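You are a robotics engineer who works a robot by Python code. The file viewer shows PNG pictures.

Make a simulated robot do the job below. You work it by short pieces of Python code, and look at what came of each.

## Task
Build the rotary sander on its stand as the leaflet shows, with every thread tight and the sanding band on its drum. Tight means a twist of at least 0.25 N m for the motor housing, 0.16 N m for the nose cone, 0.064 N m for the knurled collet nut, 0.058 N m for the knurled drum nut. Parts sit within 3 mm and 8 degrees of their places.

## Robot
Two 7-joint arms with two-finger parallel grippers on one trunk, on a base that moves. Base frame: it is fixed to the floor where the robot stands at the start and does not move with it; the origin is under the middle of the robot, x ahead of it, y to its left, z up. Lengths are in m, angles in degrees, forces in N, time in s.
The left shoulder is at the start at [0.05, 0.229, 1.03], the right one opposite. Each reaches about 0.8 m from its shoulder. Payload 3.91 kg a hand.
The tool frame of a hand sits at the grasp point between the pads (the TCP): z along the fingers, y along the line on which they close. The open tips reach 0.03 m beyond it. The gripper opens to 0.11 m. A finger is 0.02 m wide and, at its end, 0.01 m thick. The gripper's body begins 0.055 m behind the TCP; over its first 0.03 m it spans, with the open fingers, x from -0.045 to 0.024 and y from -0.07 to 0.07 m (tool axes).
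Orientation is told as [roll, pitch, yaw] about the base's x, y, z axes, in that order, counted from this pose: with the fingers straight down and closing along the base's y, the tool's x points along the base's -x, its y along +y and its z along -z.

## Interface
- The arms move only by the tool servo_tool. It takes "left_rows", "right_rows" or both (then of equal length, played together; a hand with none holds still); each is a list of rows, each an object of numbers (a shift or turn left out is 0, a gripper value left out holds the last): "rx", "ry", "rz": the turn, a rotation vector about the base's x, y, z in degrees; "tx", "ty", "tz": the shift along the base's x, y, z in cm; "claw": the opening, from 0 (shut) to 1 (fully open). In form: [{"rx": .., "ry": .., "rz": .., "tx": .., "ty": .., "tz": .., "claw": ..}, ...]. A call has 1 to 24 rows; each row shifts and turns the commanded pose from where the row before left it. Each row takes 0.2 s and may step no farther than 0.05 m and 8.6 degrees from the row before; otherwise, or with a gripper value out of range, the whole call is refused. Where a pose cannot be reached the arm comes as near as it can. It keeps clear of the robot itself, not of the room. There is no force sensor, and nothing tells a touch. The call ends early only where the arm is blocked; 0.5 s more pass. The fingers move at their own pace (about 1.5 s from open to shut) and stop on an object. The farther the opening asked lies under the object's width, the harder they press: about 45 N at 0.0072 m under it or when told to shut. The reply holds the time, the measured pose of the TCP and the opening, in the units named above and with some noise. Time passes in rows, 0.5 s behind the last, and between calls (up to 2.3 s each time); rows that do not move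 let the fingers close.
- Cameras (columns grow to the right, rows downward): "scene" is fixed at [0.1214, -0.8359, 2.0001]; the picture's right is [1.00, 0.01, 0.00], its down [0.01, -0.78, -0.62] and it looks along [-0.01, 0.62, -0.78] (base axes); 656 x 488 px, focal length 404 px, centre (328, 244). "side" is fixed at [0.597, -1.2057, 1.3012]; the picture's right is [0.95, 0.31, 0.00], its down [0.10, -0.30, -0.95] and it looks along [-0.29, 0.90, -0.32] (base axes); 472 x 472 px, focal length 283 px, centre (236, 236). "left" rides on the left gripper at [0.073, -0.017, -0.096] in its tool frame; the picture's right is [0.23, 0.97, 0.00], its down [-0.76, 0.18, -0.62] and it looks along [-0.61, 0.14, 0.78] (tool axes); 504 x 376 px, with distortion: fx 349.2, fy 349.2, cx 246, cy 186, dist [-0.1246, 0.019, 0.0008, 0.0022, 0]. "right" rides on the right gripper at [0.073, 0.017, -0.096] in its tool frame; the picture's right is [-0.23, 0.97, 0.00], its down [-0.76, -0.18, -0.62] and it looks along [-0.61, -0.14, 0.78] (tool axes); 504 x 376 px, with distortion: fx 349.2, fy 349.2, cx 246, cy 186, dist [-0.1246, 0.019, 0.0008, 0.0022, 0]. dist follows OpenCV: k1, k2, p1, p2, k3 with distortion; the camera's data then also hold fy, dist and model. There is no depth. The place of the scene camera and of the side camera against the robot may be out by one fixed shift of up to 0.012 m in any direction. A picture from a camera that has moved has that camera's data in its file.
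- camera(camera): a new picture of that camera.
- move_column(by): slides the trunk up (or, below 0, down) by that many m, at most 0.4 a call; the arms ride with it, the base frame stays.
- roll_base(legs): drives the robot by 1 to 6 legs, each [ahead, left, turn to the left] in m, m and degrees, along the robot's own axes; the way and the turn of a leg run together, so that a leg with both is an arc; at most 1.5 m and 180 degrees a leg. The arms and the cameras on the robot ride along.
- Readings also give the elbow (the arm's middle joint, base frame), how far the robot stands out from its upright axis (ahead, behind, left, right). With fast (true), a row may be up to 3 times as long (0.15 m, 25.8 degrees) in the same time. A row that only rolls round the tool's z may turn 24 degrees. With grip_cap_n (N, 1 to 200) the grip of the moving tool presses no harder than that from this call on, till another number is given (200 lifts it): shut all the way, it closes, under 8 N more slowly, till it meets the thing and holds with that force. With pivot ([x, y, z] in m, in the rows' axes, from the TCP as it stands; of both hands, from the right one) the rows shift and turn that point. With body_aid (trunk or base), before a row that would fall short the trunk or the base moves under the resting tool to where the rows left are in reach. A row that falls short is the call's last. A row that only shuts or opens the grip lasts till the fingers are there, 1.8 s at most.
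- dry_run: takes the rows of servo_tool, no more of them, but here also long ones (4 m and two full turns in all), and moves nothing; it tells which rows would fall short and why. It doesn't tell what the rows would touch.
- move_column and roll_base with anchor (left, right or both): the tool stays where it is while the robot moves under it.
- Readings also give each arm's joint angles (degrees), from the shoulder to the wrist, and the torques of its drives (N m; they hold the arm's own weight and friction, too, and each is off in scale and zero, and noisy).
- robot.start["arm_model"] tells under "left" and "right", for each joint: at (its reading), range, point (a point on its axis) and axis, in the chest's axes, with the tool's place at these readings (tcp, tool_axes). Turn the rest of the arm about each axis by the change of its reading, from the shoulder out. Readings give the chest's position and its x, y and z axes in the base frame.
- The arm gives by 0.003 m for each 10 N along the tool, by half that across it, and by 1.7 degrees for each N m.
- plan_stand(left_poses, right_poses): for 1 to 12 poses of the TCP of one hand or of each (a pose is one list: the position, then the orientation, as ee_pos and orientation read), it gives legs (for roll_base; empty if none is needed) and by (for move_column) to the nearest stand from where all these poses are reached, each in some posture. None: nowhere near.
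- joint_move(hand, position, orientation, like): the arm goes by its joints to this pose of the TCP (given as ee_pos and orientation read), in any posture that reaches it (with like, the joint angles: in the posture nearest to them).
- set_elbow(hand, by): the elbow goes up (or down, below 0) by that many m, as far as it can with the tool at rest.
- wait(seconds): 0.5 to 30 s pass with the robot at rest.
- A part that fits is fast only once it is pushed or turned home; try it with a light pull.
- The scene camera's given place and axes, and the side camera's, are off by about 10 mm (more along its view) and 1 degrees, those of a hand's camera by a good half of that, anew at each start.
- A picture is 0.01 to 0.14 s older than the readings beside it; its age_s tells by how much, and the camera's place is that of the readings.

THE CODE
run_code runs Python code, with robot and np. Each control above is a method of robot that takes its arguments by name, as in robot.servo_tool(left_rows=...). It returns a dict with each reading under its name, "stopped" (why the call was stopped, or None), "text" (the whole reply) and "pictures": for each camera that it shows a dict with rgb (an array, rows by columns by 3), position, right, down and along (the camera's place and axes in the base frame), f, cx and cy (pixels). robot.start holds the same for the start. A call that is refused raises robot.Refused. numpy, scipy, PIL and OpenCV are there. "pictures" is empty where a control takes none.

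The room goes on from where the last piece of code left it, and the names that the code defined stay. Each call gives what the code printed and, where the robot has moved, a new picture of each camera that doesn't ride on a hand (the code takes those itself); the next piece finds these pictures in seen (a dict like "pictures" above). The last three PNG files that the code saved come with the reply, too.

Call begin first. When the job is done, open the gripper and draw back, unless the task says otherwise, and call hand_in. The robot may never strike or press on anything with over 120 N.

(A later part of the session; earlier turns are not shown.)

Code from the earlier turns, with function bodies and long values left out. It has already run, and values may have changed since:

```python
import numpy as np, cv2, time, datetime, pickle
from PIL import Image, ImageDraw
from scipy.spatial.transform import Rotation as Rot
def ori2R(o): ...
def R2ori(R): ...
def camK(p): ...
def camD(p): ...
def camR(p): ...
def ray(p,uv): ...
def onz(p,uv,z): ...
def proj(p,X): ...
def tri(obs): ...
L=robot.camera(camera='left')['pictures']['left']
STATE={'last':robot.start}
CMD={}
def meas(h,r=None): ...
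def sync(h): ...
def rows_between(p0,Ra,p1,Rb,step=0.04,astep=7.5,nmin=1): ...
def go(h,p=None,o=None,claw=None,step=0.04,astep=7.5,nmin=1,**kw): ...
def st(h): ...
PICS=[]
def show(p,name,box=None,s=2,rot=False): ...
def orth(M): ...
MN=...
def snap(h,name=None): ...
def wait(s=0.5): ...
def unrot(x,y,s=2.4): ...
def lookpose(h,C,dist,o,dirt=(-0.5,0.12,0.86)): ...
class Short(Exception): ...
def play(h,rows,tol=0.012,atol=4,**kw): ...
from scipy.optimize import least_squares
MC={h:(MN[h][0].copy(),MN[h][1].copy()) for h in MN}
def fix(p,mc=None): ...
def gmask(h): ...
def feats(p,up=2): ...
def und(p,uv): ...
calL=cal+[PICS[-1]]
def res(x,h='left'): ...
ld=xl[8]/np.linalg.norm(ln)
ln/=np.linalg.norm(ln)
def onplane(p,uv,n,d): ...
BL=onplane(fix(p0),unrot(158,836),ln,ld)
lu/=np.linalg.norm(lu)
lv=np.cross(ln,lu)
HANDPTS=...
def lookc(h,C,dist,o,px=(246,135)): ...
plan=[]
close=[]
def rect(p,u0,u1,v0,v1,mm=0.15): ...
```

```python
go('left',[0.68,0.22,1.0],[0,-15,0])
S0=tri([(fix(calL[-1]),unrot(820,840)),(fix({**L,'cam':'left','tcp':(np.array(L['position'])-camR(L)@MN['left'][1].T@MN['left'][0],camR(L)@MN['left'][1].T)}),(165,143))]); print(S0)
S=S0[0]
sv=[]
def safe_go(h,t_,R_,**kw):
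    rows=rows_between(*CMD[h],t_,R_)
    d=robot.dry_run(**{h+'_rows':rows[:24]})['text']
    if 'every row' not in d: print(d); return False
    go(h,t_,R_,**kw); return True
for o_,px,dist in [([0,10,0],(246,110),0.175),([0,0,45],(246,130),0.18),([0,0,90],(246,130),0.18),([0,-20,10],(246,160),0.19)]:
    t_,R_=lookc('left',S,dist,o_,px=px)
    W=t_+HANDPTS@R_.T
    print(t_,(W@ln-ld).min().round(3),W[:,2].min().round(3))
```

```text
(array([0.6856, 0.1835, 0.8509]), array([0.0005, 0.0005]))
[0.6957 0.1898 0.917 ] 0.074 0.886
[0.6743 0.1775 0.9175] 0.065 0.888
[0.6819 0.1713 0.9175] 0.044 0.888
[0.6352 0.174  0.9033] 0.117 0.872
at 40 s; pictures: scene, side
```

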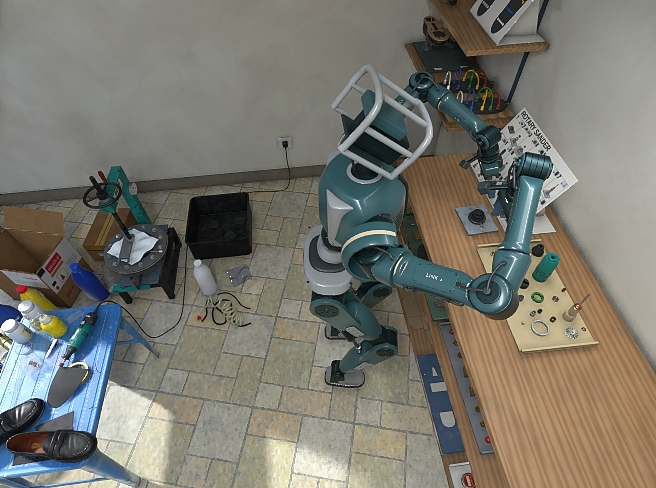

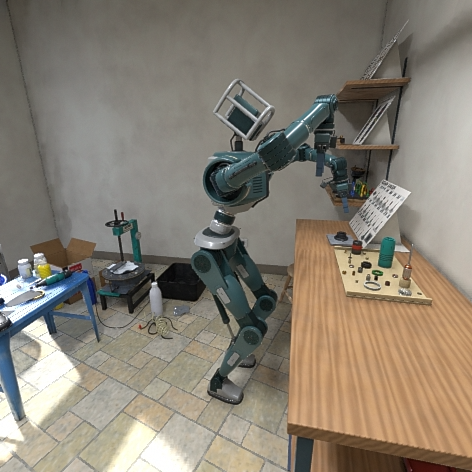

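```python
def crop(p,X,half=60,s=6,rot=True):
    uv=proj(fix(p),X)[0]
    M=np.array([[1/s,0,uv[0]-half+0.5/s],[0,1/s,uv[1]-half+0.5/s]])
    im=cv2.warpAffine(p['rgb'],M,(int(2*half*s),int(2*half*s)),flags=cv2.INTER_CUBIC|cv2.WARP_INVERSE_MAP)
    return im[::-1,::-1] if rot else im
def gam(im,g=0.55): return (255*(im/255.)**g).astype(np.uint8)
def grid(ims,name,n=2):
    ims=list(ims)
    while len(ims)%n: ims.append(ims[0]*0)
    Image.fromarray(np.vstack([np.hstack(ims[i:i+n]) for i in range(0,len(ims),n)])).save(name)
def avg(h,n=4):
    ps=[snap(h) for i in range(n)]; p=ps[-1]
    p['rgb']=np.mean([q['rgb'] for q in ps],0).round().astype(np.uint8); del PICS[-n:-1]; p['id']=len(PICS)-1
    return p
sv=[]
for o_,px,dist in [([0,10,0],(246,110),0.175),([0,0,45],(246,130),0.18),([0,0,90],(246,130),0.18),([0,-20,10],(246,160),0.2)]:
    t_,R_=lookc('left',S,dist,o_,px=px)
    if safe_go('left',t_,R_):
        wait(1); st('left'); sv.append(avg('left'))
grid([gam(crop(p,S,70,5)) for p in sv],'a.png')
```

```text
left t 41.9 pos [0.6949 0.1898 0.9195] ori [0.1, 9.7, -0.1] w 0.1101 err mm [-0.8  0.   2.5] deg [ 0.1 -0.3 -0.1] q [99.5, 31.7, -113.3, 78.8, -71.3, 81.0, -137.8]
left t 44.6 pos [0.6745 0.1755 0.9194] ori [0.0, -0.3, 44.6] w 0.1101 err mm [ 0.2 -2.   1.9] deg [ 0.2 -0.2 -0.4] q [105.9, 34.9, -119.2, 94.1, -77.9, 69.9, -81.5]
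left t 47.3 pos [0.683  0.1711 0.9196] ori [0.2, -0.3, 89.8] w 0.1101 err mm [ 1.1 -0.2  2.1] deg [ 0.3  0.2 -0.2] q [106.8, 32.4, -121.3, 91.6, -75.5, 68.6, -37.7]
left t 50.9 pos [0.6279 0.1726 0.9087] ori [-0.2, -20.1, 10.0] w 0.1101 err mm [ 0.4  1.2 -0.4] deg [-0.2 -0.1 -0.1] q [110.8, 39.1, -127.0, 119.6, -109.5, 61.8, -84.8]
at 51 s; pictures: scene, side, a.png
```

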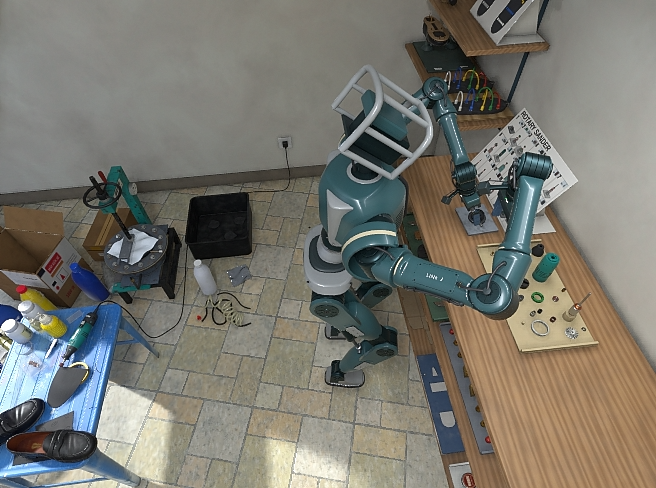

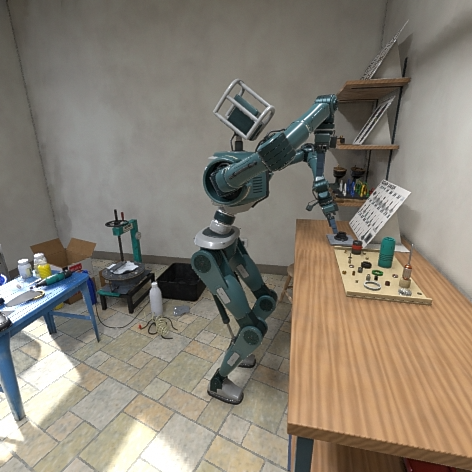

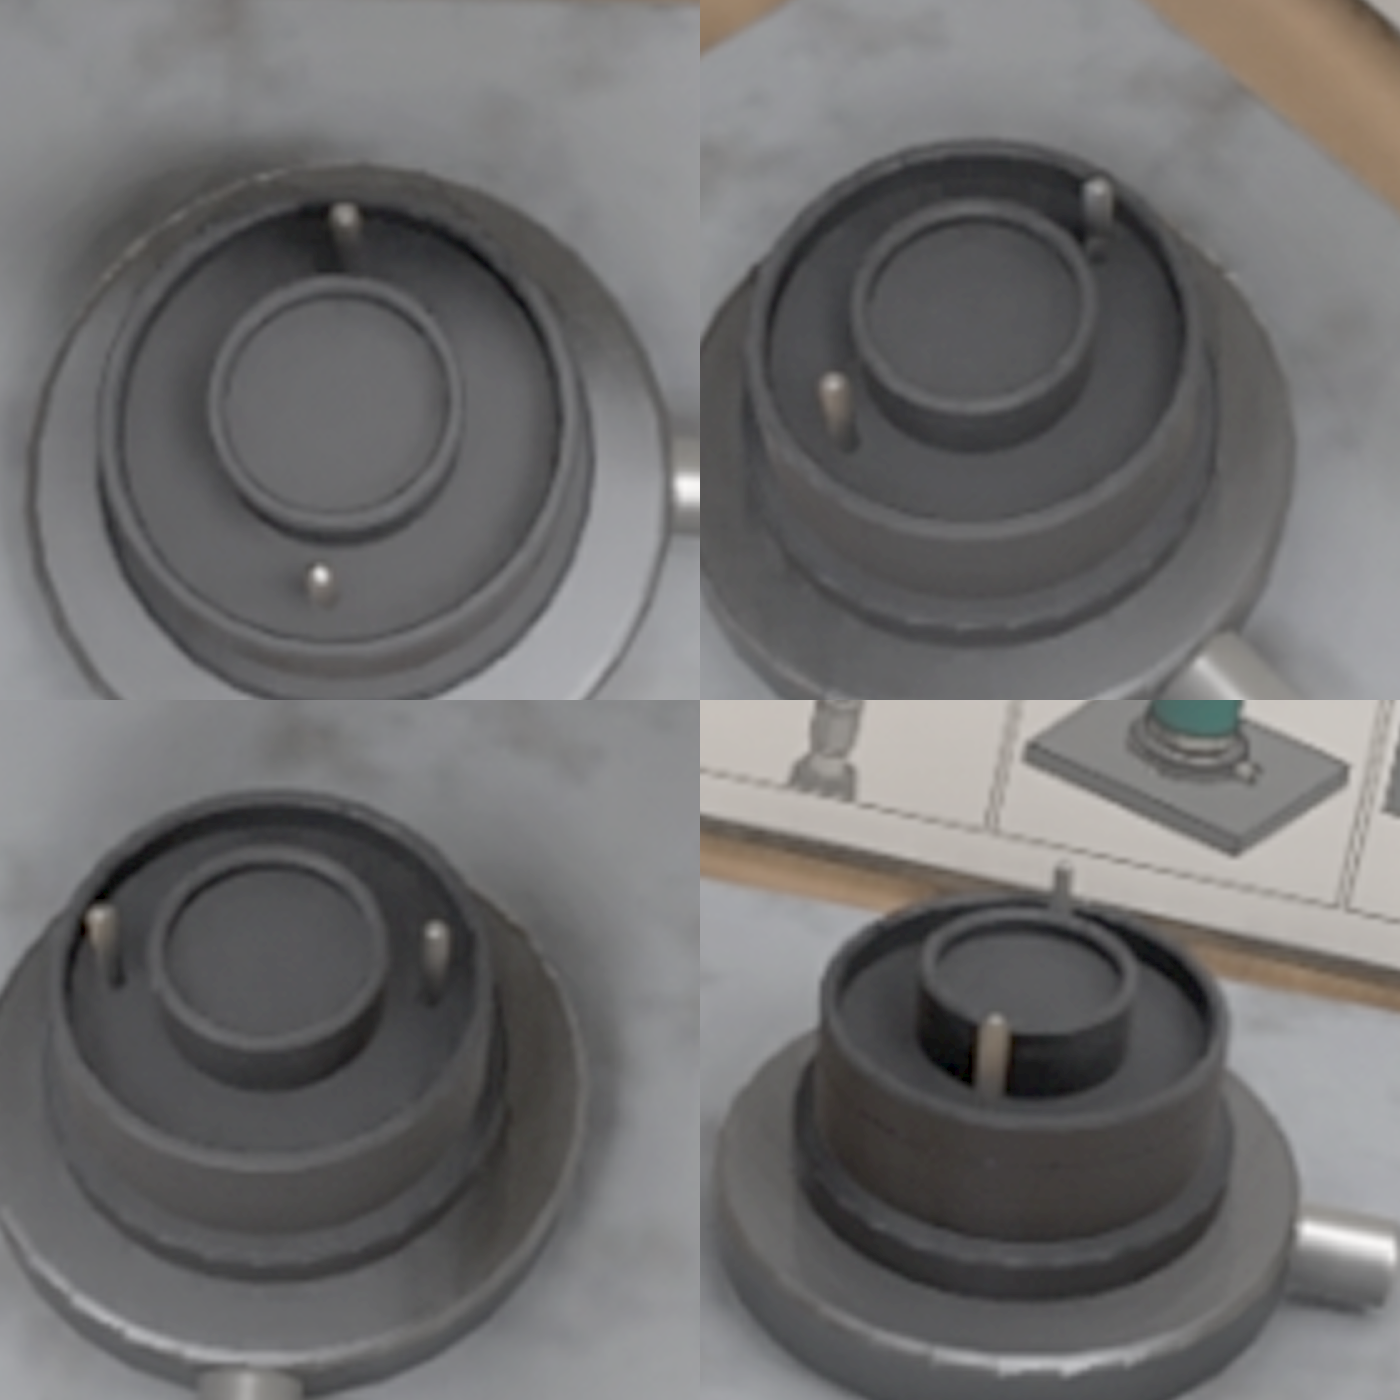

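```python
lib6=r'''
from scipy.ndimage import map_coordinates, gaussian_filter
G={}
def circ(c,r,n=90,ax=None):
    a=np.linspace(0,2*np.pi,n,endpoint=False); P=np.c_[np.cos(a),np.sin(a),0*a]*r
    if ax is not None: P=P@ax.T
    return np.array(c)+P
def view(items,name='a.png',half=60,s=5,n=2,g=0.6,draw=None,rot=True,norm=False):
    # items: (pic, X(3d) or uv)
    ims=[];meta=[]
    for k,(p,X) in enumerate(items):
        q=fix(p); uv=proj(q,X)[0] if len(X)==3 else np.array(X,float)
        sg=-1 if rot else 1; W=int(2*half*s)
        M=np.array([[sg/s,0,uv[0]-sg*(W-1)/2/s],[0,sg/s,uv[1]-sg*(W-1)/2/s]])
        im=cv2.warpAffine(p['rgb'].astype(np.float32),M,(W,W),flags=cv2.INTER_CUBIC|cv2.WARP_INVERSE_MAP)
        im=np.clip(im/255,0,1)
        if norm: lo,hi=np.percentile(im,[0.5,99.5]); im=np.clip((im-lo)/(hi-lo),0,1)
        im=np.ascontiguousarray((255*im**g).astype(np.uint8))
        if draw is not None:
            D=draw(p) if callable(draw) else draw
            for j,P in enumerate(D):
                col=[(255,0,0),(0,255,0),(0,160,255),(255,255,0),(255,0,255),(0,255,255)][j%6]
                P=np.atleast_2d(P); U=proj(q,P) if P.shape[1]==3 else P
                for u in (U-M[:,2])*s*sg: cv2.circle(im,(int(round(u[0]*16)),int(round(u[1]*16))),16 if len(U)>4 else 40,col,-1,cv2.LINE_AA,4)
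        ims.append(im);meta.append((p,M))
    n=min(n,len(ims))
    while len(ims)%n: ims.append(ims[0]*0)
    Image.fromarray(np.vstack([np.hstack(ims[i:i+n]) for i in range(0,len(ims),n)])).save(name)
    G[name]=(meta,W,n)
def pix(x,y,name='a.png'):
    meta,W,n=G[name]; k=int(y//W)*n+int(x//W); p,M=meta[k]
    return fix(p),M@np.array([x%W,y%W,1.])
def trig(pts,name='a.png'): 
    X,e=tri([pix(x,y,name) for x,y in pts]); print(X,'res mm',(e*1000).round(2)); return X
def fitcirc_pts(pts,x0,name='a.png',fixz=None):
    obs=[pix(x,y,name) for x,y in pts]; rays=[ray(p,uv) for p,uv in obs]
    def f(x):
        z=x[2] if fixz is None else fixz
        e=[np.linalg.norm((o+d*(z-o[2])/d[2])[:2]-x[:2])-x[3] for o,d in rays]
        return np.r_[e,(x[2]-z)*0.01]*1000
    s=least_squares(f,x0); print(s.x,'rms',np.std(s.fun).round(2)); return s.x
'''
open('lib6.py','w').write(lib6); exec(lib6)
view([(p,S) for p in sv],half=70,s=5)
pA=trig([(344,210),(1097,184),(437,927),(1063,866)])
pB=trig([(320,572),(834,378),(100,910),(995,1018)])
print((pA+pB)/2,np.linalg.norm(pA-pB),np.degrees(np.arctan2(*(pA-pB)[1::-1])))
c_in=fitcirc_pts([(208,403),(465,403),(337,275),(335,532),(850,308),(1099,308),(975,198),(975,416),(148,950),(390,950),(270,843),(268,1053),(918,972),(1139,972),(1028,906),(1028,1037)],[*S,0.01])
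c_out=fitcirc_pts([(103,425),(573,425),(340,190),(330,660),(750,335),(1202,340),(975,140),(970,540),(48,980),(493,980),(275,790),(268,1172),(820,1000),(1229,1010),(1028,888),(1020,1130)],[*S,0.02])
c_base=fitcirc_pts([(33,480),(667,480),(350,165),(1293,445),(585,1090),(270,1362),(718,1165),(1298,1190),(1020,1360)],[*S,0.03])
```

```text
[0.6928 0.1862 0.8711] res mm [1.39 0.45 0.82 0.63]
[0.6614 0.1806 0.8715] res mm [1.44 0.49 0.74 0.63]
[0.6771 0.1834 0.8713] 0.031887298268619885 10.147800333461001
[0.677  0.1833 0.8672 0.0118] rms 0.73
[0.677  0.1832 0.8635 0.0218] rms 0.73
[0.6774 0.1832 0.8422 0.0323] rms 0.82
at 51 s; pictures: a.png
```

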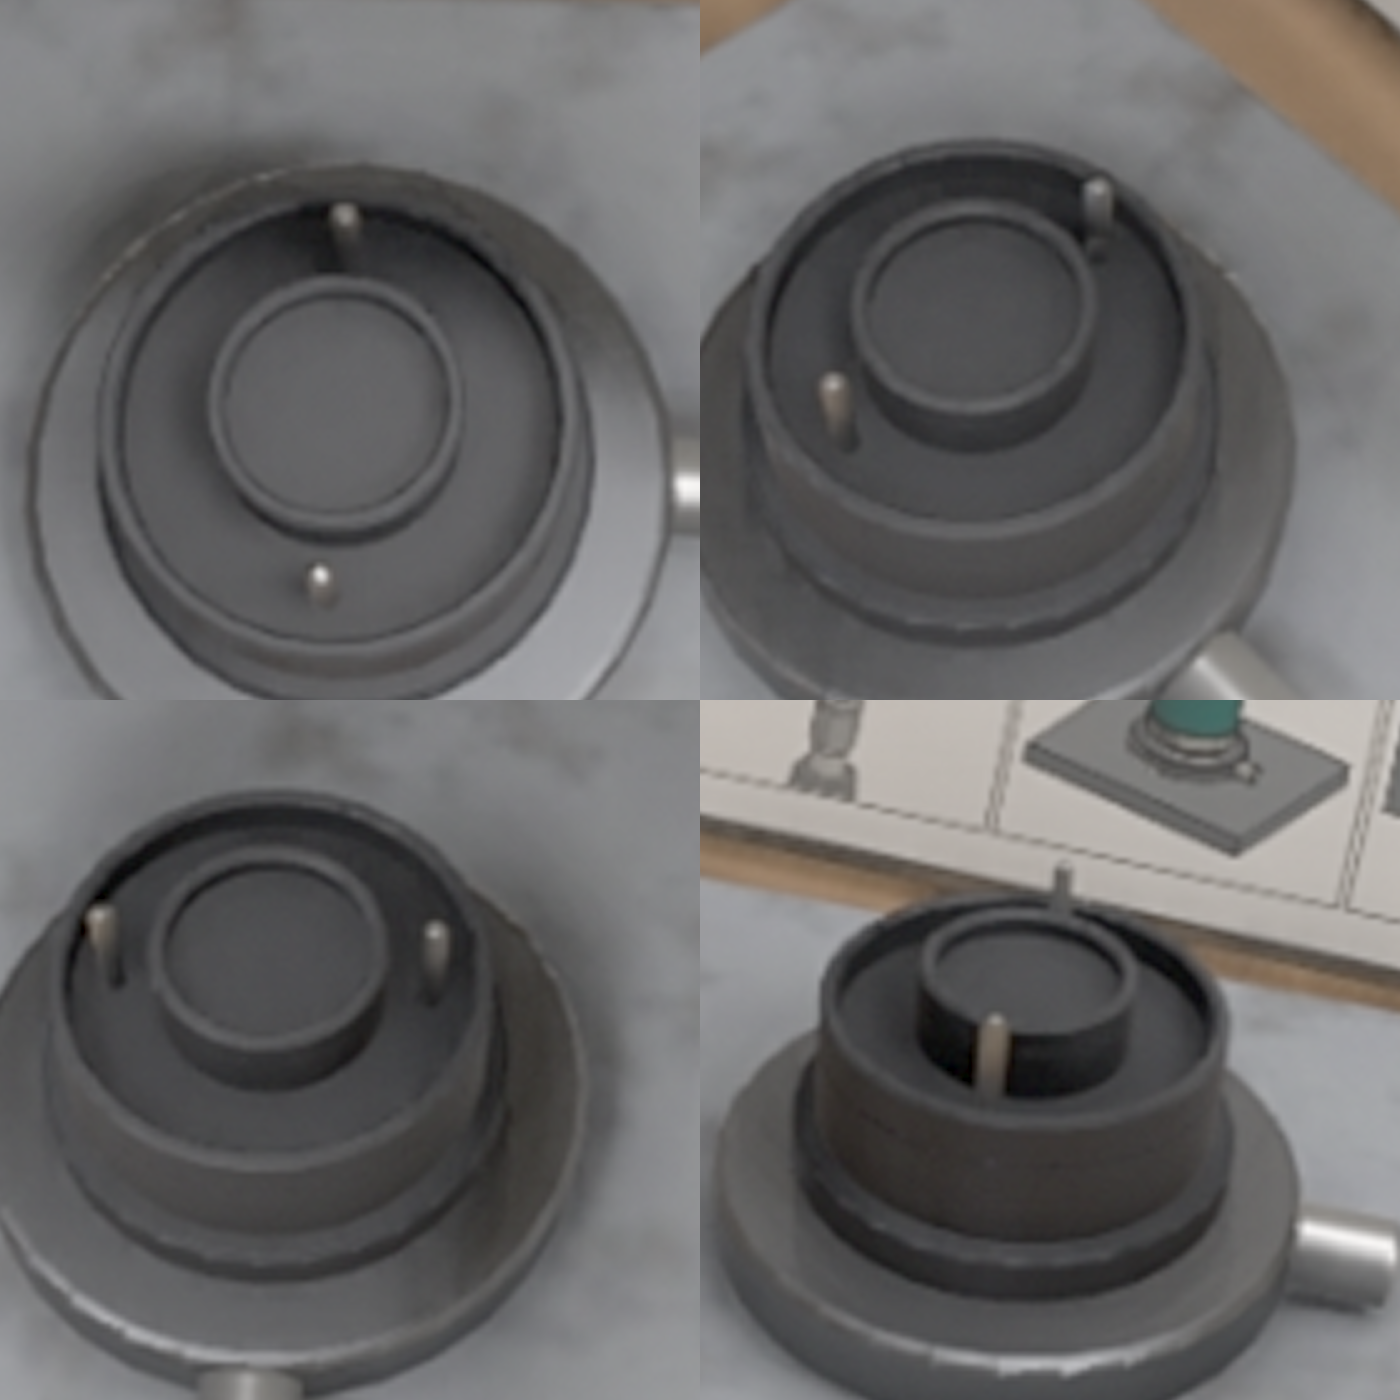

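```python
go('left',[0.62,0.2,1.0],[0,-10,10]); go('left',[0.58,0.34,1.05],[0,-10,10])
pR=[p for p in PICS if p['cam']=='right'][-1]
ZT=0.826
parts={'housing':(408,535),'brushA':(483,452),'bearA':(534,484),'arm':(621,450),'washer':(663,407),'fan':(697,447),'band':(651,505),'green':(538,552),'drum':(619,550),'ring':(711,556),'chuck':(643,582),'holder':(463,611),'cnut':(560,628),'brushB':(622,652),'peg1':(704,624),'dnut':(628,700),'bearB':(504,682),'mandrel':(446,704),'collet':(262,758),'peg2':(337,620),'stator':(245,695)}
PP={k:onz(fix(pR),unrot(*v),ZT) for k,v in parts.items()}
PP['nose']=onz(fix(calL[-1]),unrot(1113,690),ZT)
for k,v in PP.items(): print(k,v)
tv=[]
for C_,o_ in [((0.76,-0.2,0.83),[0,0,0]),((0.76,-0.1,0.83),[0,0,0]),((0.76,-0.02,0.83),[0,-5,0])]:
    t_,R_=lookc('right',C_,0.30,o_,px=(246,130)); print(t_)
    if safe_go('right',t_,R_):
        wait(1); st('right'); tv.append(avg('right'))
for i,p in enumerate(tv): show(gam(p['rgb'],0.8),'abc'[i]+'.png',box=(0,0,504,280),rot=True,s=2.8)
```

```text
housing [ 0.8287 -0.0861  0.826 ]
brushA [ 0.8895 -0.1458  0.826 ]
bearA [ 0.8522 -0.1775  0.826 ]
arm [ 0.8683 -0.2449  0.826 ]
washer [ 0.9022 -0.2859  0.826 ]
fan [ 0.8583 -0.3001  0.826 ]
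band [ 0.8156 -0.254   0.826 ]
green [ 0.7955 -0.1706  0.826 ]
drum [ 0.7848 -0.2238  0.826 ]
ring [ 0.766  -0.2826  0.826 ]
chuck [ 0.7572 -0.2335  0.826 ]
holder [ 0.7624 -0.1161  0.826 ]
cnut [ 0.7368 -0.1745  0.826 ]
brushB [ 0.7119 -0.2088  0.826 ]
peg1 [ 0.7187 -0.2637  0.826 ]
dnut [ 0.6805 -0.2051  0.826 ]
bearB [ 0.7086 -0.1345  0.826 ]
mandrel [ 0.7021 -0.0984  0.826 ]
collet [0.6909 0.0119 0.826 ]
peg2 [ 0.7734 -0.0357  0.826 ]
stator [0.7332 0.0227 0.826 ]
nose [0.8595 0.0171 0.826 ]
[ 0.6901 -0.1832  0.9958]
right t 56.0 pos [ 0.6946 -0.1831  0.9967] ori [0.0, -0.2, 0.0] w 0.1101 err mm [4.5 0.1 0.9] deg [ 0.  -0.2  0. ] q [100.2, 37.6, -97.9, 89.0, -81.9, 88.5, -129.3]
[ 0.6901 -0.0832  0.9958]
right t 58.0 pos [ 0.6911 -0.0837  0.9956] ori [0.0, -0.2, 0.0] w 0.1101 err mm [ 1.  -0.5 -0.2] deg [ 0.  -0.2  0. ] q [99.0, 23.2, -96.2, 83.5, -81.5, 88.3, -120.2]
[ 0.6759 -0.0032  0.989 ]
right t 60.0 pos [ 0.6787 -0.0022  0.9893] ori [-0.1, -4.8, 0.0] w 0.1101 err mm [2.8 1.  0.3] deg [-0.1  0.2 -0. ] q [98.5, 12.5, -96.3, 82.7, -85.6, 85.0, -110.3]
at 60 s; pictures: scene, side, a.png, b.png, c.png
```

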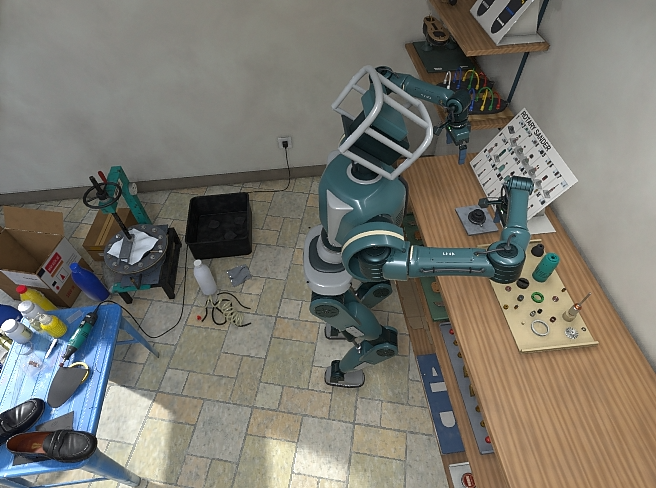

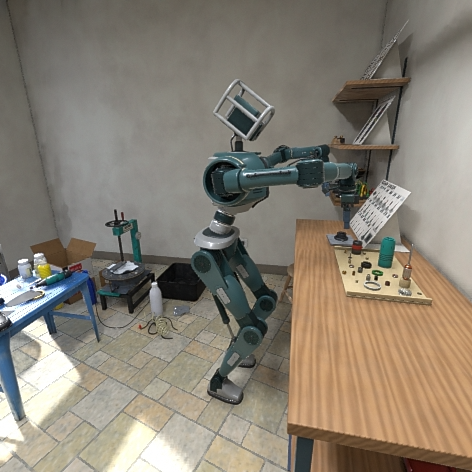

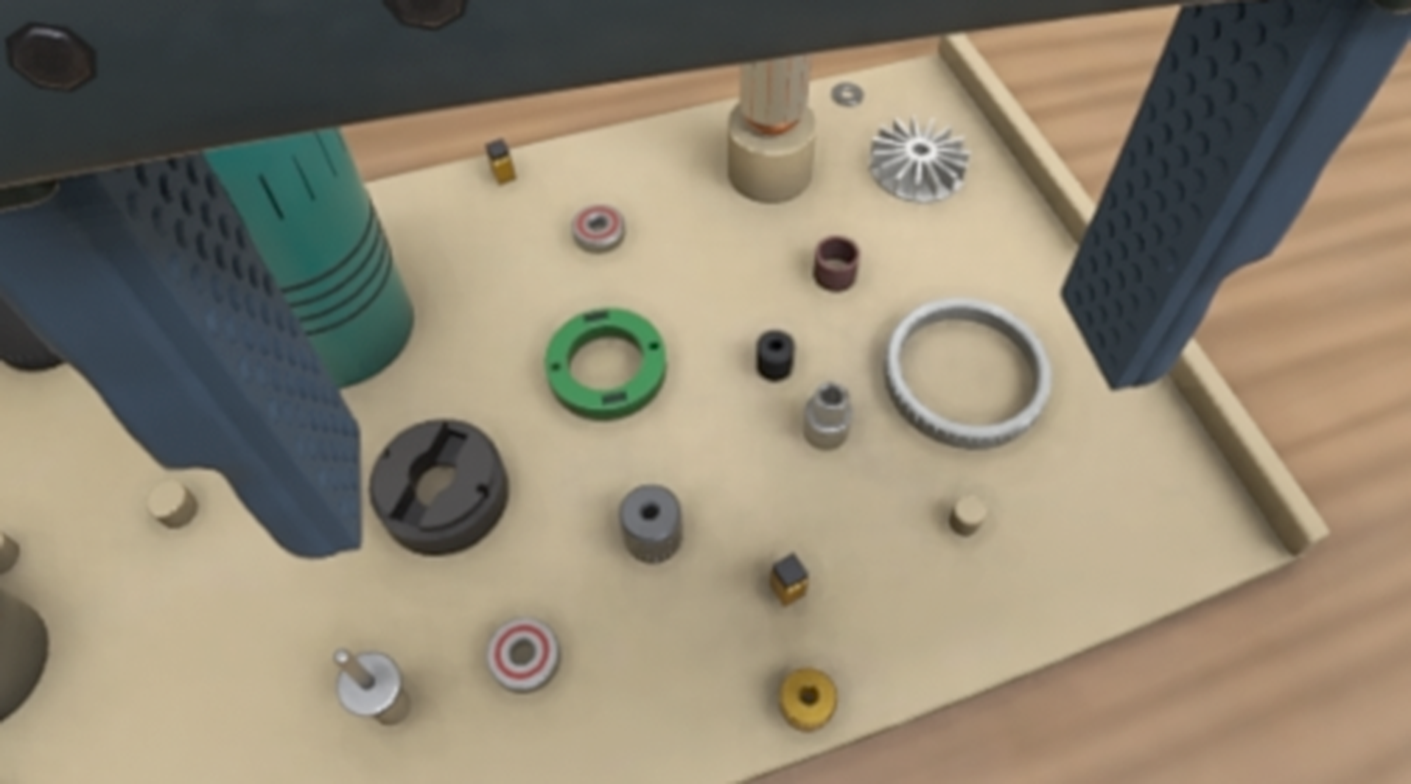

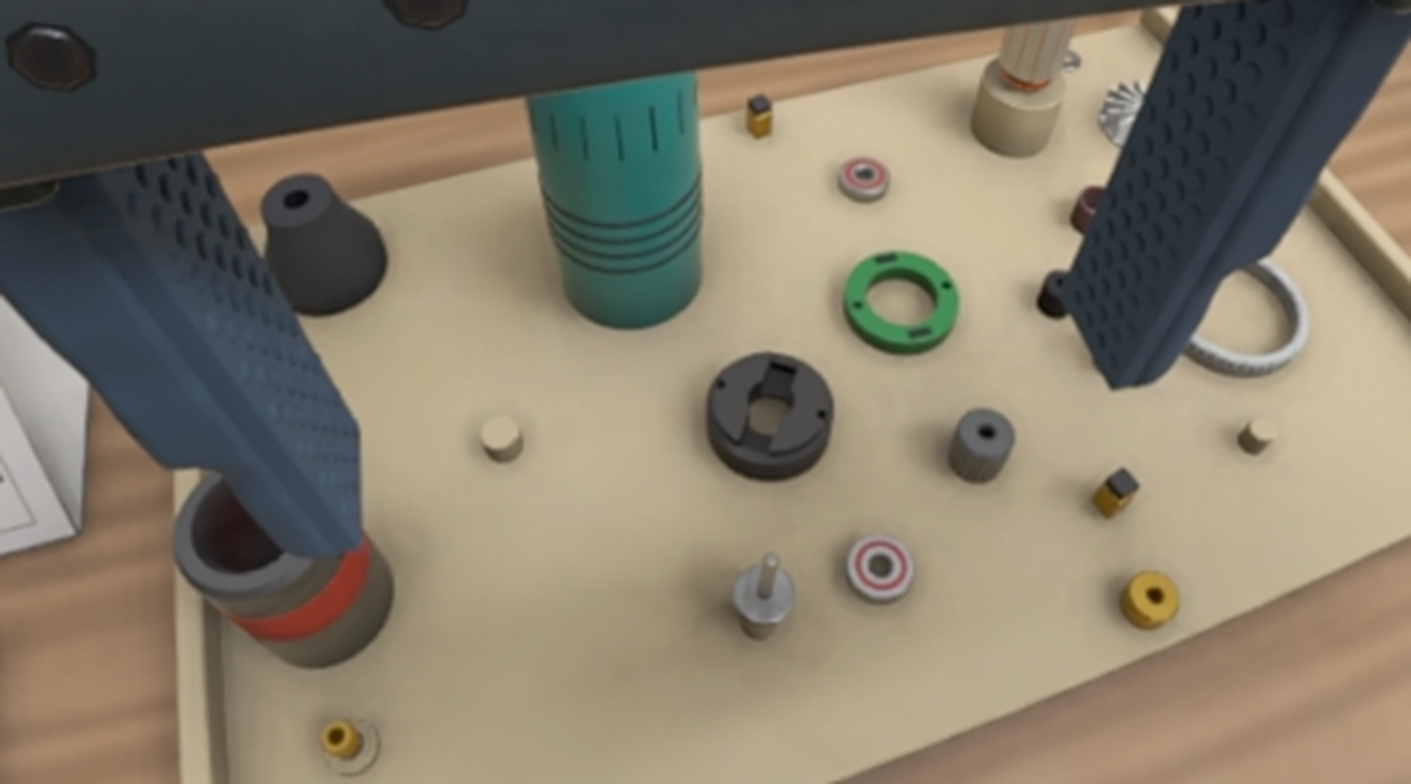

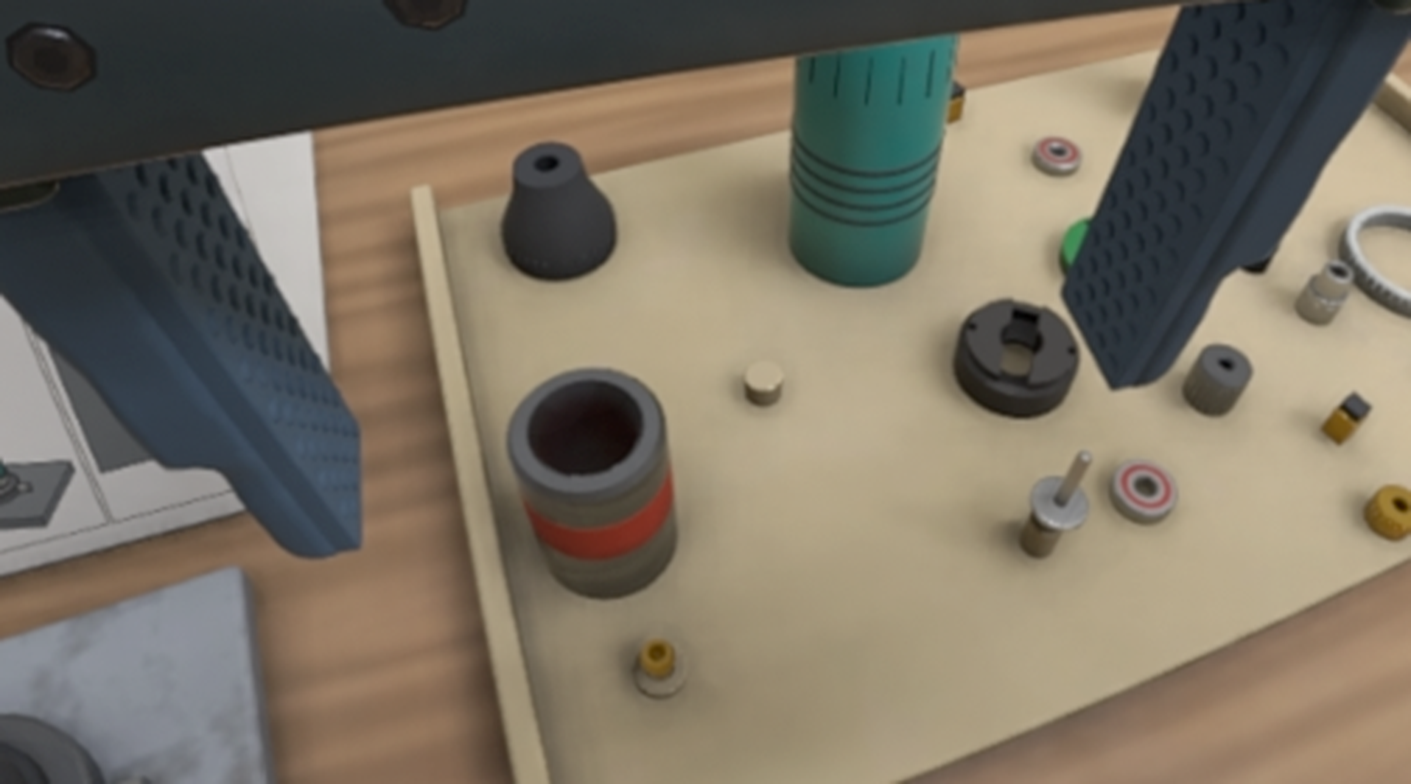

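```python
go('left',[0.55,0.28,1.08],[0,-10,10]); go('right',[0.66,-0.06,1.05],[0,-5,0])
r=robot.roll_base(legs=[[0.0,0.12,0]]); STATE['last']=r; print(r['text']); sync('left'); sync('right')
S=np.array([0.677,0.1833,0.865])
for i in range(6):
    r=wait(0.5); print(r['right_ee_pos'],r['chest position'],r['robot x, y, heading'])
```

```text
t: 63.6
left_ee_pos: [0.548, 0.405, 1.0804]
left_orientation: [0.1, -10.4, 9.7]
left_gripper_width: 0.1101
left_joint angles: [137.6, 68.8, -117.7, 127.2, -76.3, 90.0, -115.3]
left_joint torques: [6.73, -4.41, 5.29, -1.38, -0.19, -0.02, 0.12]
left_elbow: [0.3281, 0.6337, 1.2384]
right_ee_pos: [0.66, 0.0591, 1.0511]
right_orientation: [0.0, -4.7, -0.1]
right_gripper_width: 0.1101
right_joint angles: [105.4, 23.5, -93.6, 92.1, -80.2, 90.3, -111.7]
right_joint torques: [11.15, 0.93, 9.96, -1.57, -0.26, -0.13, 0.11]
right_elbow: [0.5146, -0.2139, 1.2271]
trunk travel left (down, up): [-0.369, 0.134]
robot x, y, heading: [0.1815, 0.1264, -0.1]
stands out: [0.516, 0.295, 0.579, 0.394]
chest position: [0.1835, 0.1226, 1.1481]
chest axes: [[1.0, -0.0026, 0.0], [0.0026, 1.0, 0.0004], [0.0, -0.0004, 1.0]]
[0.6587, 0.0605, 1.0511] [0.1841, 0.1227, 1.1479] [0.1815, 0.1266, -0.1]
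[0.6588, 0.0605, 1.0511] [0.1841, 0.1227, 1.1479] [0.1815, 0.1267, -0.1]
[0.6587, 0.0605, 1.0511] [0.1841, 0.1227, 1.1479] [0.1815, 0.1267, -0.1]
[0.6587, 0.0605, 1.0511] [0.1841, 0.1227, 1.1479] [0.1815, 0.1267, -0.1]
[0.6587, 0.0605, 1.0511] [0.1841, 0.1227, 1.1479] [0.1815, 0.1267, -0.1]
[0.6587, 0.0605, 1.0511] [0.1841, 0.1227, 1.1479] [0.1815, 0.1267, -0.1]
at 67 s; pictures: scene, side
```

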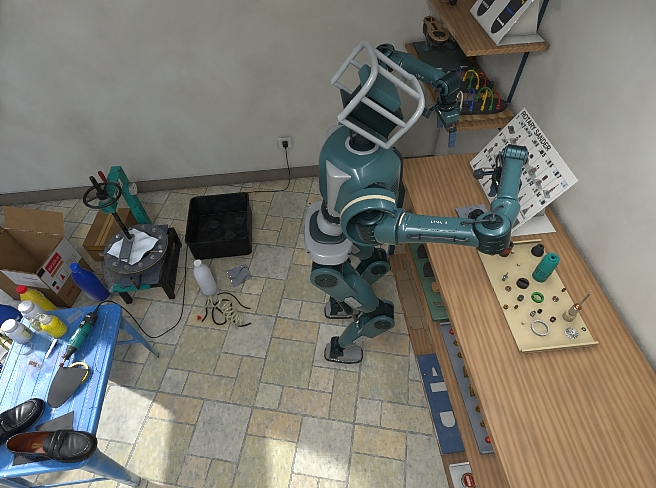

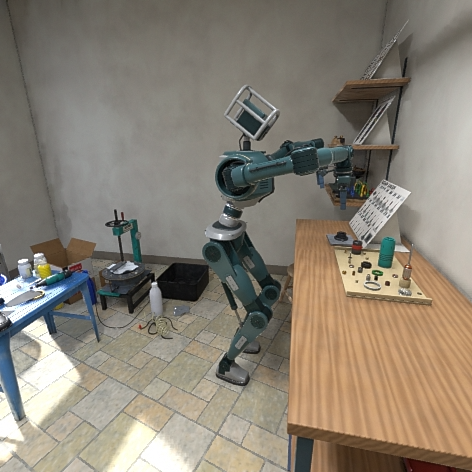

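```python
lib7=r'''
def handpts(h,w=0.11):
    y=w/2+0.012; c=MN[h][0]
    P=[(x,s*y,z) for x in(-0.011,0.011) for s in(-1,1) for z in (0.03,0.0)]
    P+=[(x,s*0.072,z) for x in(-0.046,0.026) for s in(-1,1) for z in(-0.055,-0.085)]
    P+=[tuple(c+np.array([a,b,d])) for a in(-0.02,0.035) for b in(-0.03,0.03) for d in(-0.035,0.02)]
    return np.array(P)
def clear(h,t,R,w=0.11):
    W=t+handpts(h,w)@R.T
    return round(float((W@ln-ld).min()),3),round(float(W[:,2].min()),3)
def path_ok(h,t,R):
    rows=rows_between(*CMD[h],t,R,step=0.2,astep=20)
    d=robot.dry_run(**{h+'_rows':rows[:24]})['text']
    if 'every row' not in d: print(d); return False
    return True
def settle(h,t=None,R=None,n=3,tol=0.0003,verbose=False):
    # bring the measured pose onto (t,R); afterwards CMD is redefined as that pose
    t=CMD[h][0].copy() if t is None else np.array(t,float); R=CMD[h][1].copy() if R is None else R
    for i in range(n):
        p,Rm=meas(h); e=t-p; rv=Rot.from_matrix(R@Rm.T).as_rotvec(degrees=True)
        if verbose: print(' settle',(e*1000).round(2),rv.round(2))
        if np.linalg.norm(e)<tol and np.linalg.norm(rv)<0.2: break
        CMD[h]=[p,Rm]; play(h,rows_between(p,Rm,t,R)+[{}])
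    CMD[h]=[t,R]
def mv(h,t=None,o=None,claw=None,step=0.04,astep=7.5,fine=False,check=True,**kw):
    p0,Ra=CMD[h]
    t=p0.copy() if t is None else np.array(t,float)
    R=Ra.copy() if o is None else (ori2R(o) if np.ndim(o)==1 else o)
    if check and not path_ok(h,t,R): raise Short()
    rows=rows_between(p0,Ra,t,R,step,astep)
    if claw is not None: rows[0]['claw']=claw
    play(h,rows+[{}],**kw)
    if fine: settle(h,t,R)
'''
open('lib7.py','w').write(lib7); exec(lib7)
sync('right');sync('left')
calR=[]
vs=[([0,0,0],0.26),([0,0,45],0.22),([0,8,10],0.19),([0,-25,0],0.25),([15,-10,-20],0.22),([0,0,-45],0.2),([0,0,-90],0.22),([0,0,-135],0.2),([0,0,-180],0.22),([0,0,-110],0.27),([-15,0,-40],0.22),([0,-10,0],0.2)]
for o_,d_ in vs:
    t_,R_=lookc('right',S-[0,0,0.015],d_,o_,px=(246,140)); print(o_,t_,clear('right',t_,R_))
```

```text
[0, 0, 0] [0.62   0.197  0.9772] (0.167, 0.947)
[0, 0, 45] [0.6445 0.1636 0.9429] (0.105, 0.913)
[0, 8, 10] [0.6639 0.1866 0.9196] (0.107, 0.888)
[0, -25, 0] [0.5798 0.1959 0.9356] (0.175, 0.904)
[15, -10, -20] [0.6226 0.1868 0.9343] (0.133, 0.887)
[0, 0, -45] [0.6627 0.2071 0.9258] (0.069, 0.896)
[0, 0, -90] [0.686  0.2202 0.9429] (0.048, 0.913)
[0, 0, -135] [0.7008 0.1976 0.9258] (0.042, 0.896)
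[0, 0, -180] [0.7139 0.1743 0.9429] (0.046, 0.913)
[0, 0, -110] [0.7122 0.2364 0.9858] (0.048, 0.956)
[-15, 0, -40] [0.6698 0.2322 0.9374] (0.067, 0.891)
[0, -10, 0] [0.6373 0.19   0.92  ] (0.122, 0.889)
at 67 s; pictures: none, as the robot has not moved
```

```python
mv('right',[0.62,0.19,1.03],[0,0,0])
for o_,d_ in vs:
    t_,R_=lookc('right',S-[0,0,0.015],d_,o_,px=(246,140))
    try:
        mv('right',t_,R_); wait(0.5); st('right'); calR.append(avg('right'))
    except Short: print('skip',o_)
grid([gam(p['rgb'][::-1,::-1],0.8) for p in calR],'a.png',3)
```

```text
right t 69.4 pos [0.6207 0.1918 0.9777] ori [0.1, -0.1, 0.0] w 0.1101 err mm [ 0.7 -5.2  0.5] deg [ 0.1 -0.1  0. ] q [97.7, 1.9, -95.7, 81.5, -81.8, 85.6, -101.1]
right t 71.5 pos [0.6468 0.1626 0.9432] ori [0.3, -0.1, 44.9] w 0.1101 err mm [ 2.3 -1.   0.3] deg [ 0.3  0.1 -0.1] q [93.7, 5.7, -97.8, 80.1, -84.9, 83.1, -151.2]
right t 73.4 pos [0.6632 0.185  0.9188] ori [0.0, 8.1, 10.1] w 0.1101 err mm [-0.7 -1.6 -0.8] deg [-0.   0.1  0.1] q [89.8, -3.6, -98.5, 60.8, -79.4, 87.4, -126.7]
right t 75.4 pos [0.5817 0.1941 0.935 ] ori [0.0, -25.1, 0.1] w 0.1101 err mm [ 1.9 -1.8 -0.6] deg [ 0.  -0.1  0.1] q [100.7, 0.3, -106.8, 104.9, -108.7, 77.9, -71.5]
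right t 77.4 pos [0.6232 0.1845 0.9328] ori [15.0, -10.1, -19.9] w 0.1101 err mm [ 0.6 -2.3 -1.5] deg [-0.  -0.1  0.1] q [94.1, 10.5, -100.6, 98.3, -102.2, 68.5, -70.3]
right t 79.3 pos [0.6638 0.2052 0.9251] ori [0.0, -0.1, -44.8] w 0.1101 err mm [ 1.1 -1.9 -0.7] deg [-0.1 -0.1  0.2] q [91.0, -3.8, -98.3, 66.5, -86.0, 82.8, -65.2]
right t 81.7 pos [0.6865 0.2161 0.9438] ori [0.3, -0.2, -90.0] w 0.1101 err mm [ 0.5 -4.1  0.9] deg [-0.2 -0.3  0. ] q [92.4, -8.5, -97.7, 56.1, -83.8, 84.8, -26.0]
right t 84.0 pos [0.7029 0.1949 0.925 ] ori [0.1, -0.2, -135.1] w 0.1101 err mm [ 2.1 -2.7 -0.8] deg [-0.2  0.1 -0.1] q [91.2, -6.4, -99.9, 54.9, -83.2, 82.8, 15.7]
right t 86.3 pos [0.7167 0.1718 0.9444] ori [-0.1, 0.1, 179.7] w 0.1101 err mm [ 2.8 -2.5  1.5] deg [ 0.1 -0.1 -0.3] q [93.8, -3.3, -100.8, 55.8, -80.6, 83.1, 58.3]
right t 89.2 pos [0.7153 0.2344 0.9853] ori [0.0, -0.3, -110.0] w 0.1101 err mm [ 3.1 -2.  -0.5] deg [-0.3  0.1 -0. ] q [95.4, -17.5, -96.0, 36.8, -80.8, 90.0, -16.3]
extra {'right hand out of reach, approached as far as the arm can': 'row 10 (row 10: joint 2 at its end (1 is at the shoulder); short by 0.004 m and 5.0 degrees)'}
STOPPED/SHORT None 0.005450929558907046 5.471828183461007 t: 91.6
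left_ee_pos: [0.5485, 0.4046, 1.0808]
left_orientation: [0.0, -10.2, 9.7]
left_gripper_width: 0.1101
left_joint angles: [137.9, 68.7, -117.9, 127.1, -76.1, 90.0, -115.3]
left_joint torques: [6.69, -3.81, 5.56, -1.21, -0.14, -0.01, 0.06]
left_elbow: [0.3297, 0.6358, 1.2389]
right_ee_pos: [0.6739, 0.2299, 0.9402]
right_orientation: [-13.8, -0.7, -45.3]
right_gripper_width: 0.1101
right_joint angles: [87.9, -23.3, -91.4, 30.4, -88.9, 101.7, -81.0]
right_joint torques: [12.47, 0.45, 6.0, -0.05, -0.18, 0.22, 0.11]
right_elbow: [0.5112, 0.0355, 1.1357]
right hand out of reach, approached as far as the arm can: row 10 (row 10: joint 2 at its end (1 is at the shoulder); short by 0.004 m and 5.0 degrees)
right joints allow a turn about the tool's z of: [250.0, -90.0]
trunk travel left (down, up): [-0.369, 0.134]
robot x, y, heading: [0.1815, 0.1267, -0.1]
stands out: [0.573, 0.295, 0.579, 0.295]
chest position: [0.1849, 0.1226, 1.1471]
chest axes: [[1.0, -0.0025, -0.0001], [0.0025, 1.0, 0.0], [0.0001, 0.0, 1.0]]
skip [-15, 0, -40]
right t 94.0 pos [0.6372 0.1887 0.9237] ori [-0.1, -10.0, 0.1] w 0.1101 err mm [-0.1 -1.3  3.7] deg [-0.1 -0.   0.1] q [86.8, 3.1, -93.4, 85.2, -102.9, 85.0, -97.1]
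at 94 s; pictures: scene, side, a.png
```

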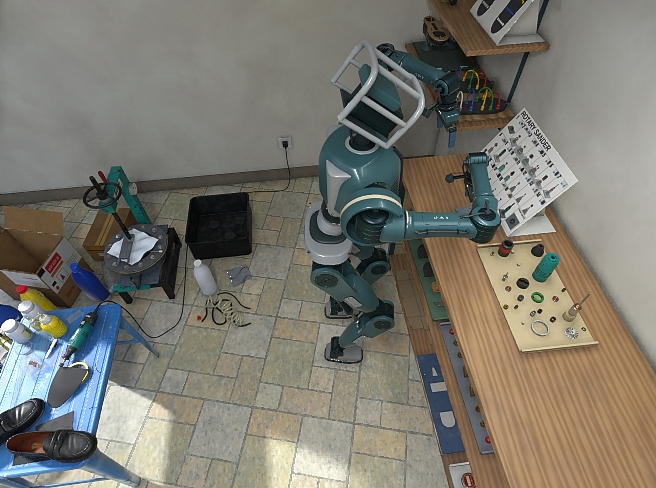

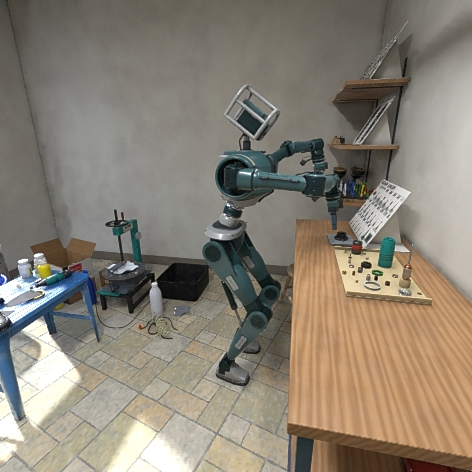

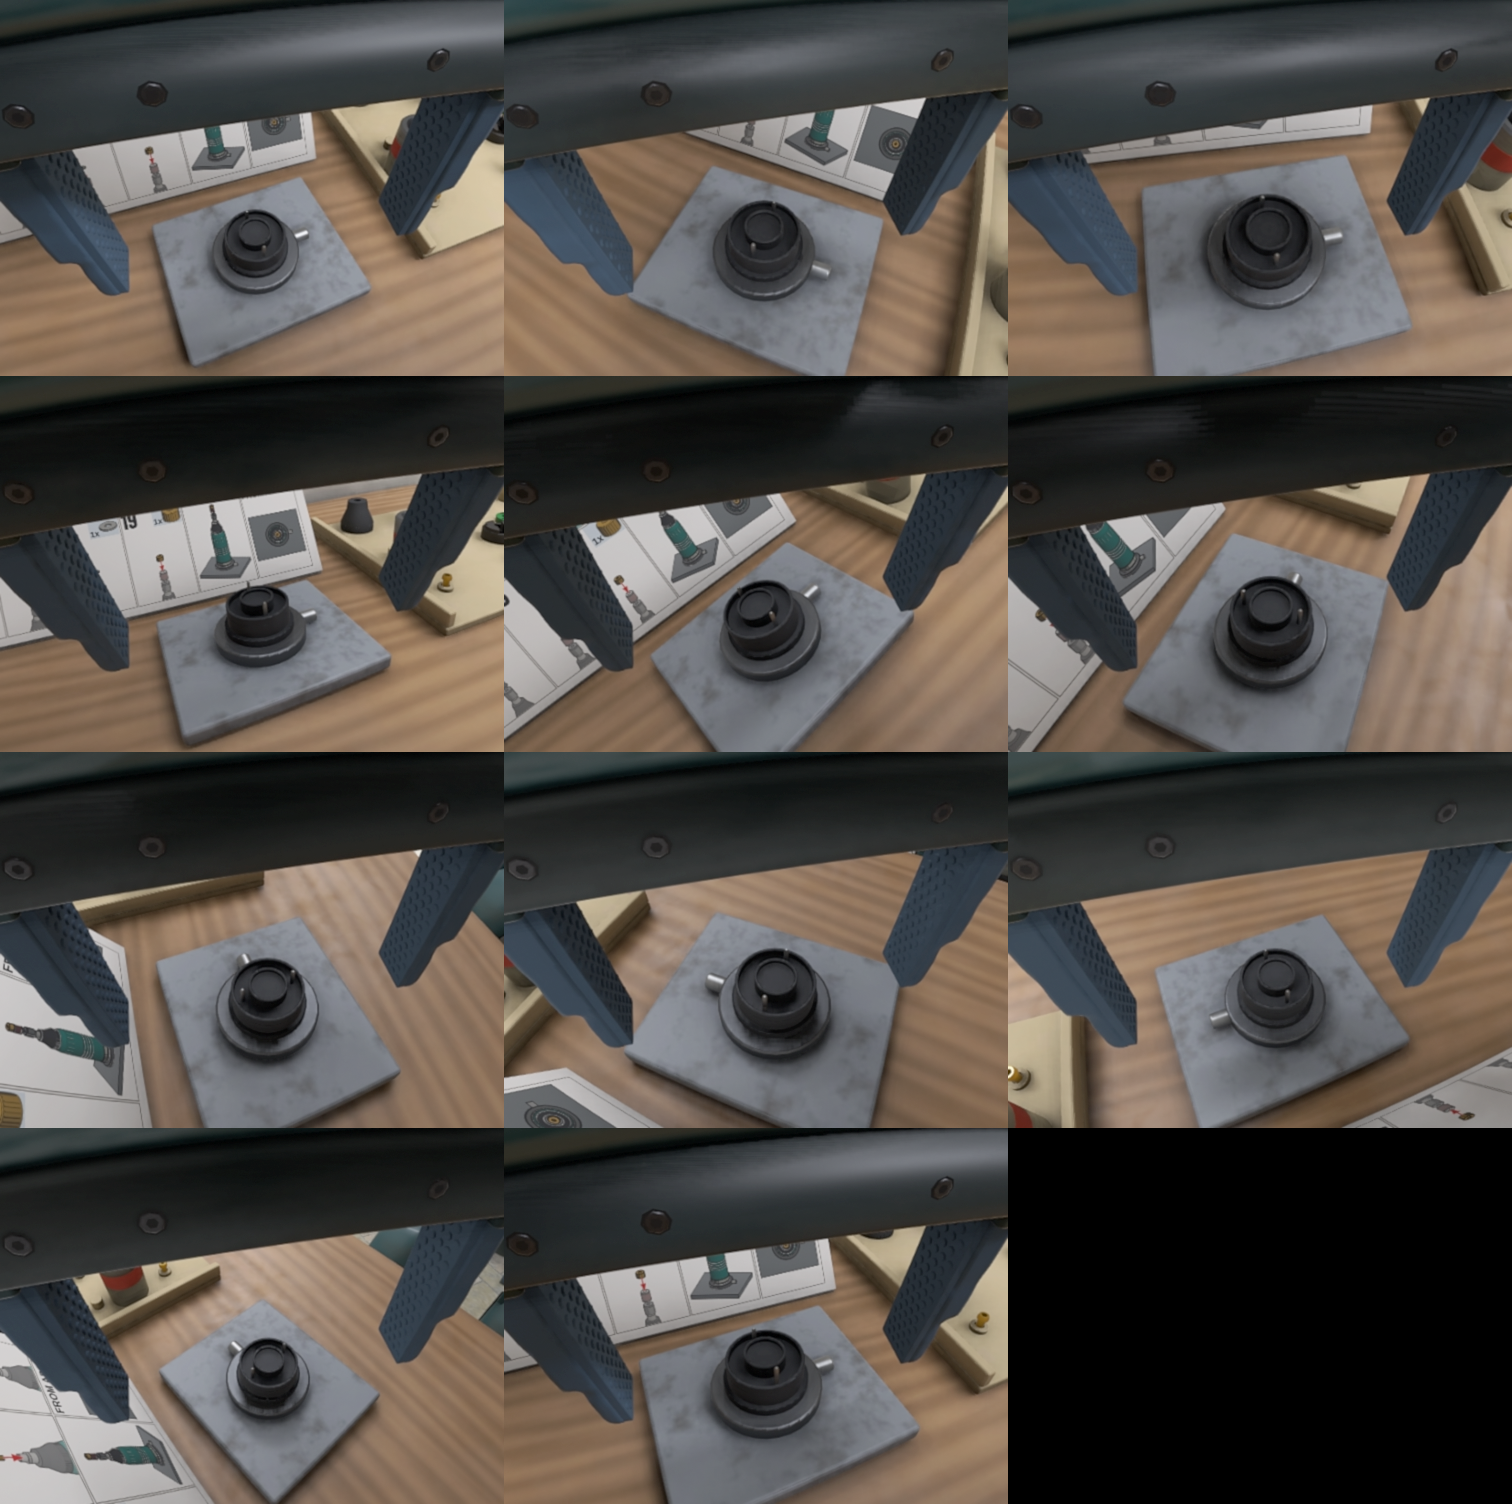

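```python
obs={0:dict(A=(154,225),B=(302,178),C=(370,290),D=(194,364)),1:dict(A=(711,166),B=(884,219),D=(631,294)),2:dict(A=(1143,188),B=(1346,156),C=(1411,326)),
3:dict(A=(158,622),B=(307,580),C=(390,656),D=(186,736)),4:dict(A=(653,657),B=(785,543),C=(912,614)),5:dict(A=(1125,704),B=(1232,534),C=(1385,579)),
6:dict(B=(157,963),C=(299,917),D=(399,1071)),7:dict(B=(626,1050),C=(717,913)),8:dict(C=(1155,968),D=(1324,914),A=(1408,1039)),9:dict(B=(161,1376),C=(266,1298),D=(378,1393),A=(275,1499)),10:dict(A=(641,1361),B=(820,1306),C=(917,1428))}
def mcx(h,x): return (MN[h][0]+x[:3],Rot.from_rotvec(x[3:6]).as_matrix()@MN[h][1])
def f(x):
    mc=mcx('right',x); P=dict(zip('ABCD',x[6:].reshape(4,3))); e=[]
    for i,o in obs.items():
        q=fix(calR[i],mc)
        for k,(a,b) in o.items(): e+=list(proj(q,P[k])[0]-[503-a%504,375-b%376])
    return np.array(e)
s=least_squares(f,np.r_[np.zeros(6),0.72,0.25,0.835,0.73,0.13,0.835,0.63,0.12,0.835,0.62,0.24,0.835],x_scale=0.01)
print(s.x[:3]*1000,np.degrees(s.x[3:6]),s.x[6:].reshape(4,3),np.std(s.fun))
xr=s.x[:6].copy(); MC['right']=mcx('right',xr); plateC=s.x[6:].reshape(4,3)
# rectified views on the plate plane
def ortho(p,O,eu,ev,nu,nv,mm,g=True):
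    U,V=np.meshgrid(np.arange(nu)*mm/1000,np.arange(nv)*mm/1000)
    X=O+U.reshape(-1,1)*eu+V.reshape(-1,1)*ev
    q=fix(p); Y=(X-q['position'])@camR(q)
    xn=Y[:,0]/Y[:,2]; yn=Y[:,1]/Y[:,2]; r2=xn*xn+yn*yn; k1,k2,p1,p2,_=camD(q); rad=1+k1*r2+k2*r2*r2
    u=q['f']*(xn*rad+2*p1*xn*yn+p2*(r2+2*xn*xn))+q['cx']; v=q['f']*(yn*rad+p1*(r2+2*yn*yn)+2*p2*xn*yn)+q['cy']
    bad=(Y[:,2]<0.02)|(r2>1.2); u[bad]=-100
    u=u.reshape(U.shape).astype(np.float32); v=v.reshape(U.shape).astype(np.float32)
    im=cv2.remap(p['rgb'],u,v,cv2.INTER_CUBIC); m=cv2.remap(gmask(p['cam']),u,v,cv2.INTER_NEAREST)
    return im,m
def gmask(h):
    m=np.full((376,504),255,np.uint8)
    if h=='left':
        polys=[[(0,250),(504,316),(504,376),(0,376)],[(0,150),(100,90),(126,94),(126,150),(62,265),(0,265)],[(370,195),(390,152),(412,152),(504,240),(504,330),(420,318)]]
    else:
        polys=[[(0,282),(504,205),(504,376),(0,376)],[(0,240),(86,138),(106,138),(128,175),(84,280),(0,290)],[(370,80),(400,76),(504,150),(504,230),(425,230),(370,130)]]
    for q in polys: cv2.fillPoly(m,[np.array(q,np.int32)],0)
    return cv2.erode(m,np.ones((7,7),np.uint8))
zp=plateC[:,2].mean()
ims=[]
for p in calR+sv:
    im,m=ortho(p,np.array([0.75,0.26,zp]),np.array([0,-1,0]),np.array([-1,0,0]),300,300,0.5); im[m==0]//=3; ims.append(im)
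grid(ims,'a.png',5)
```

```text
[ 0.0829  2.7268 -5.9345] [-0.4435 -0.0472  0.4514] [[0.7246 0.2625 0.8317]
 [0.7478 0.1229 0.8297]
 [0.6281 0.1053 0.8309]
 [0.6068 0.2439 0.8298]] 1.6038363385850893
at 94 s; pictures: a.png
```

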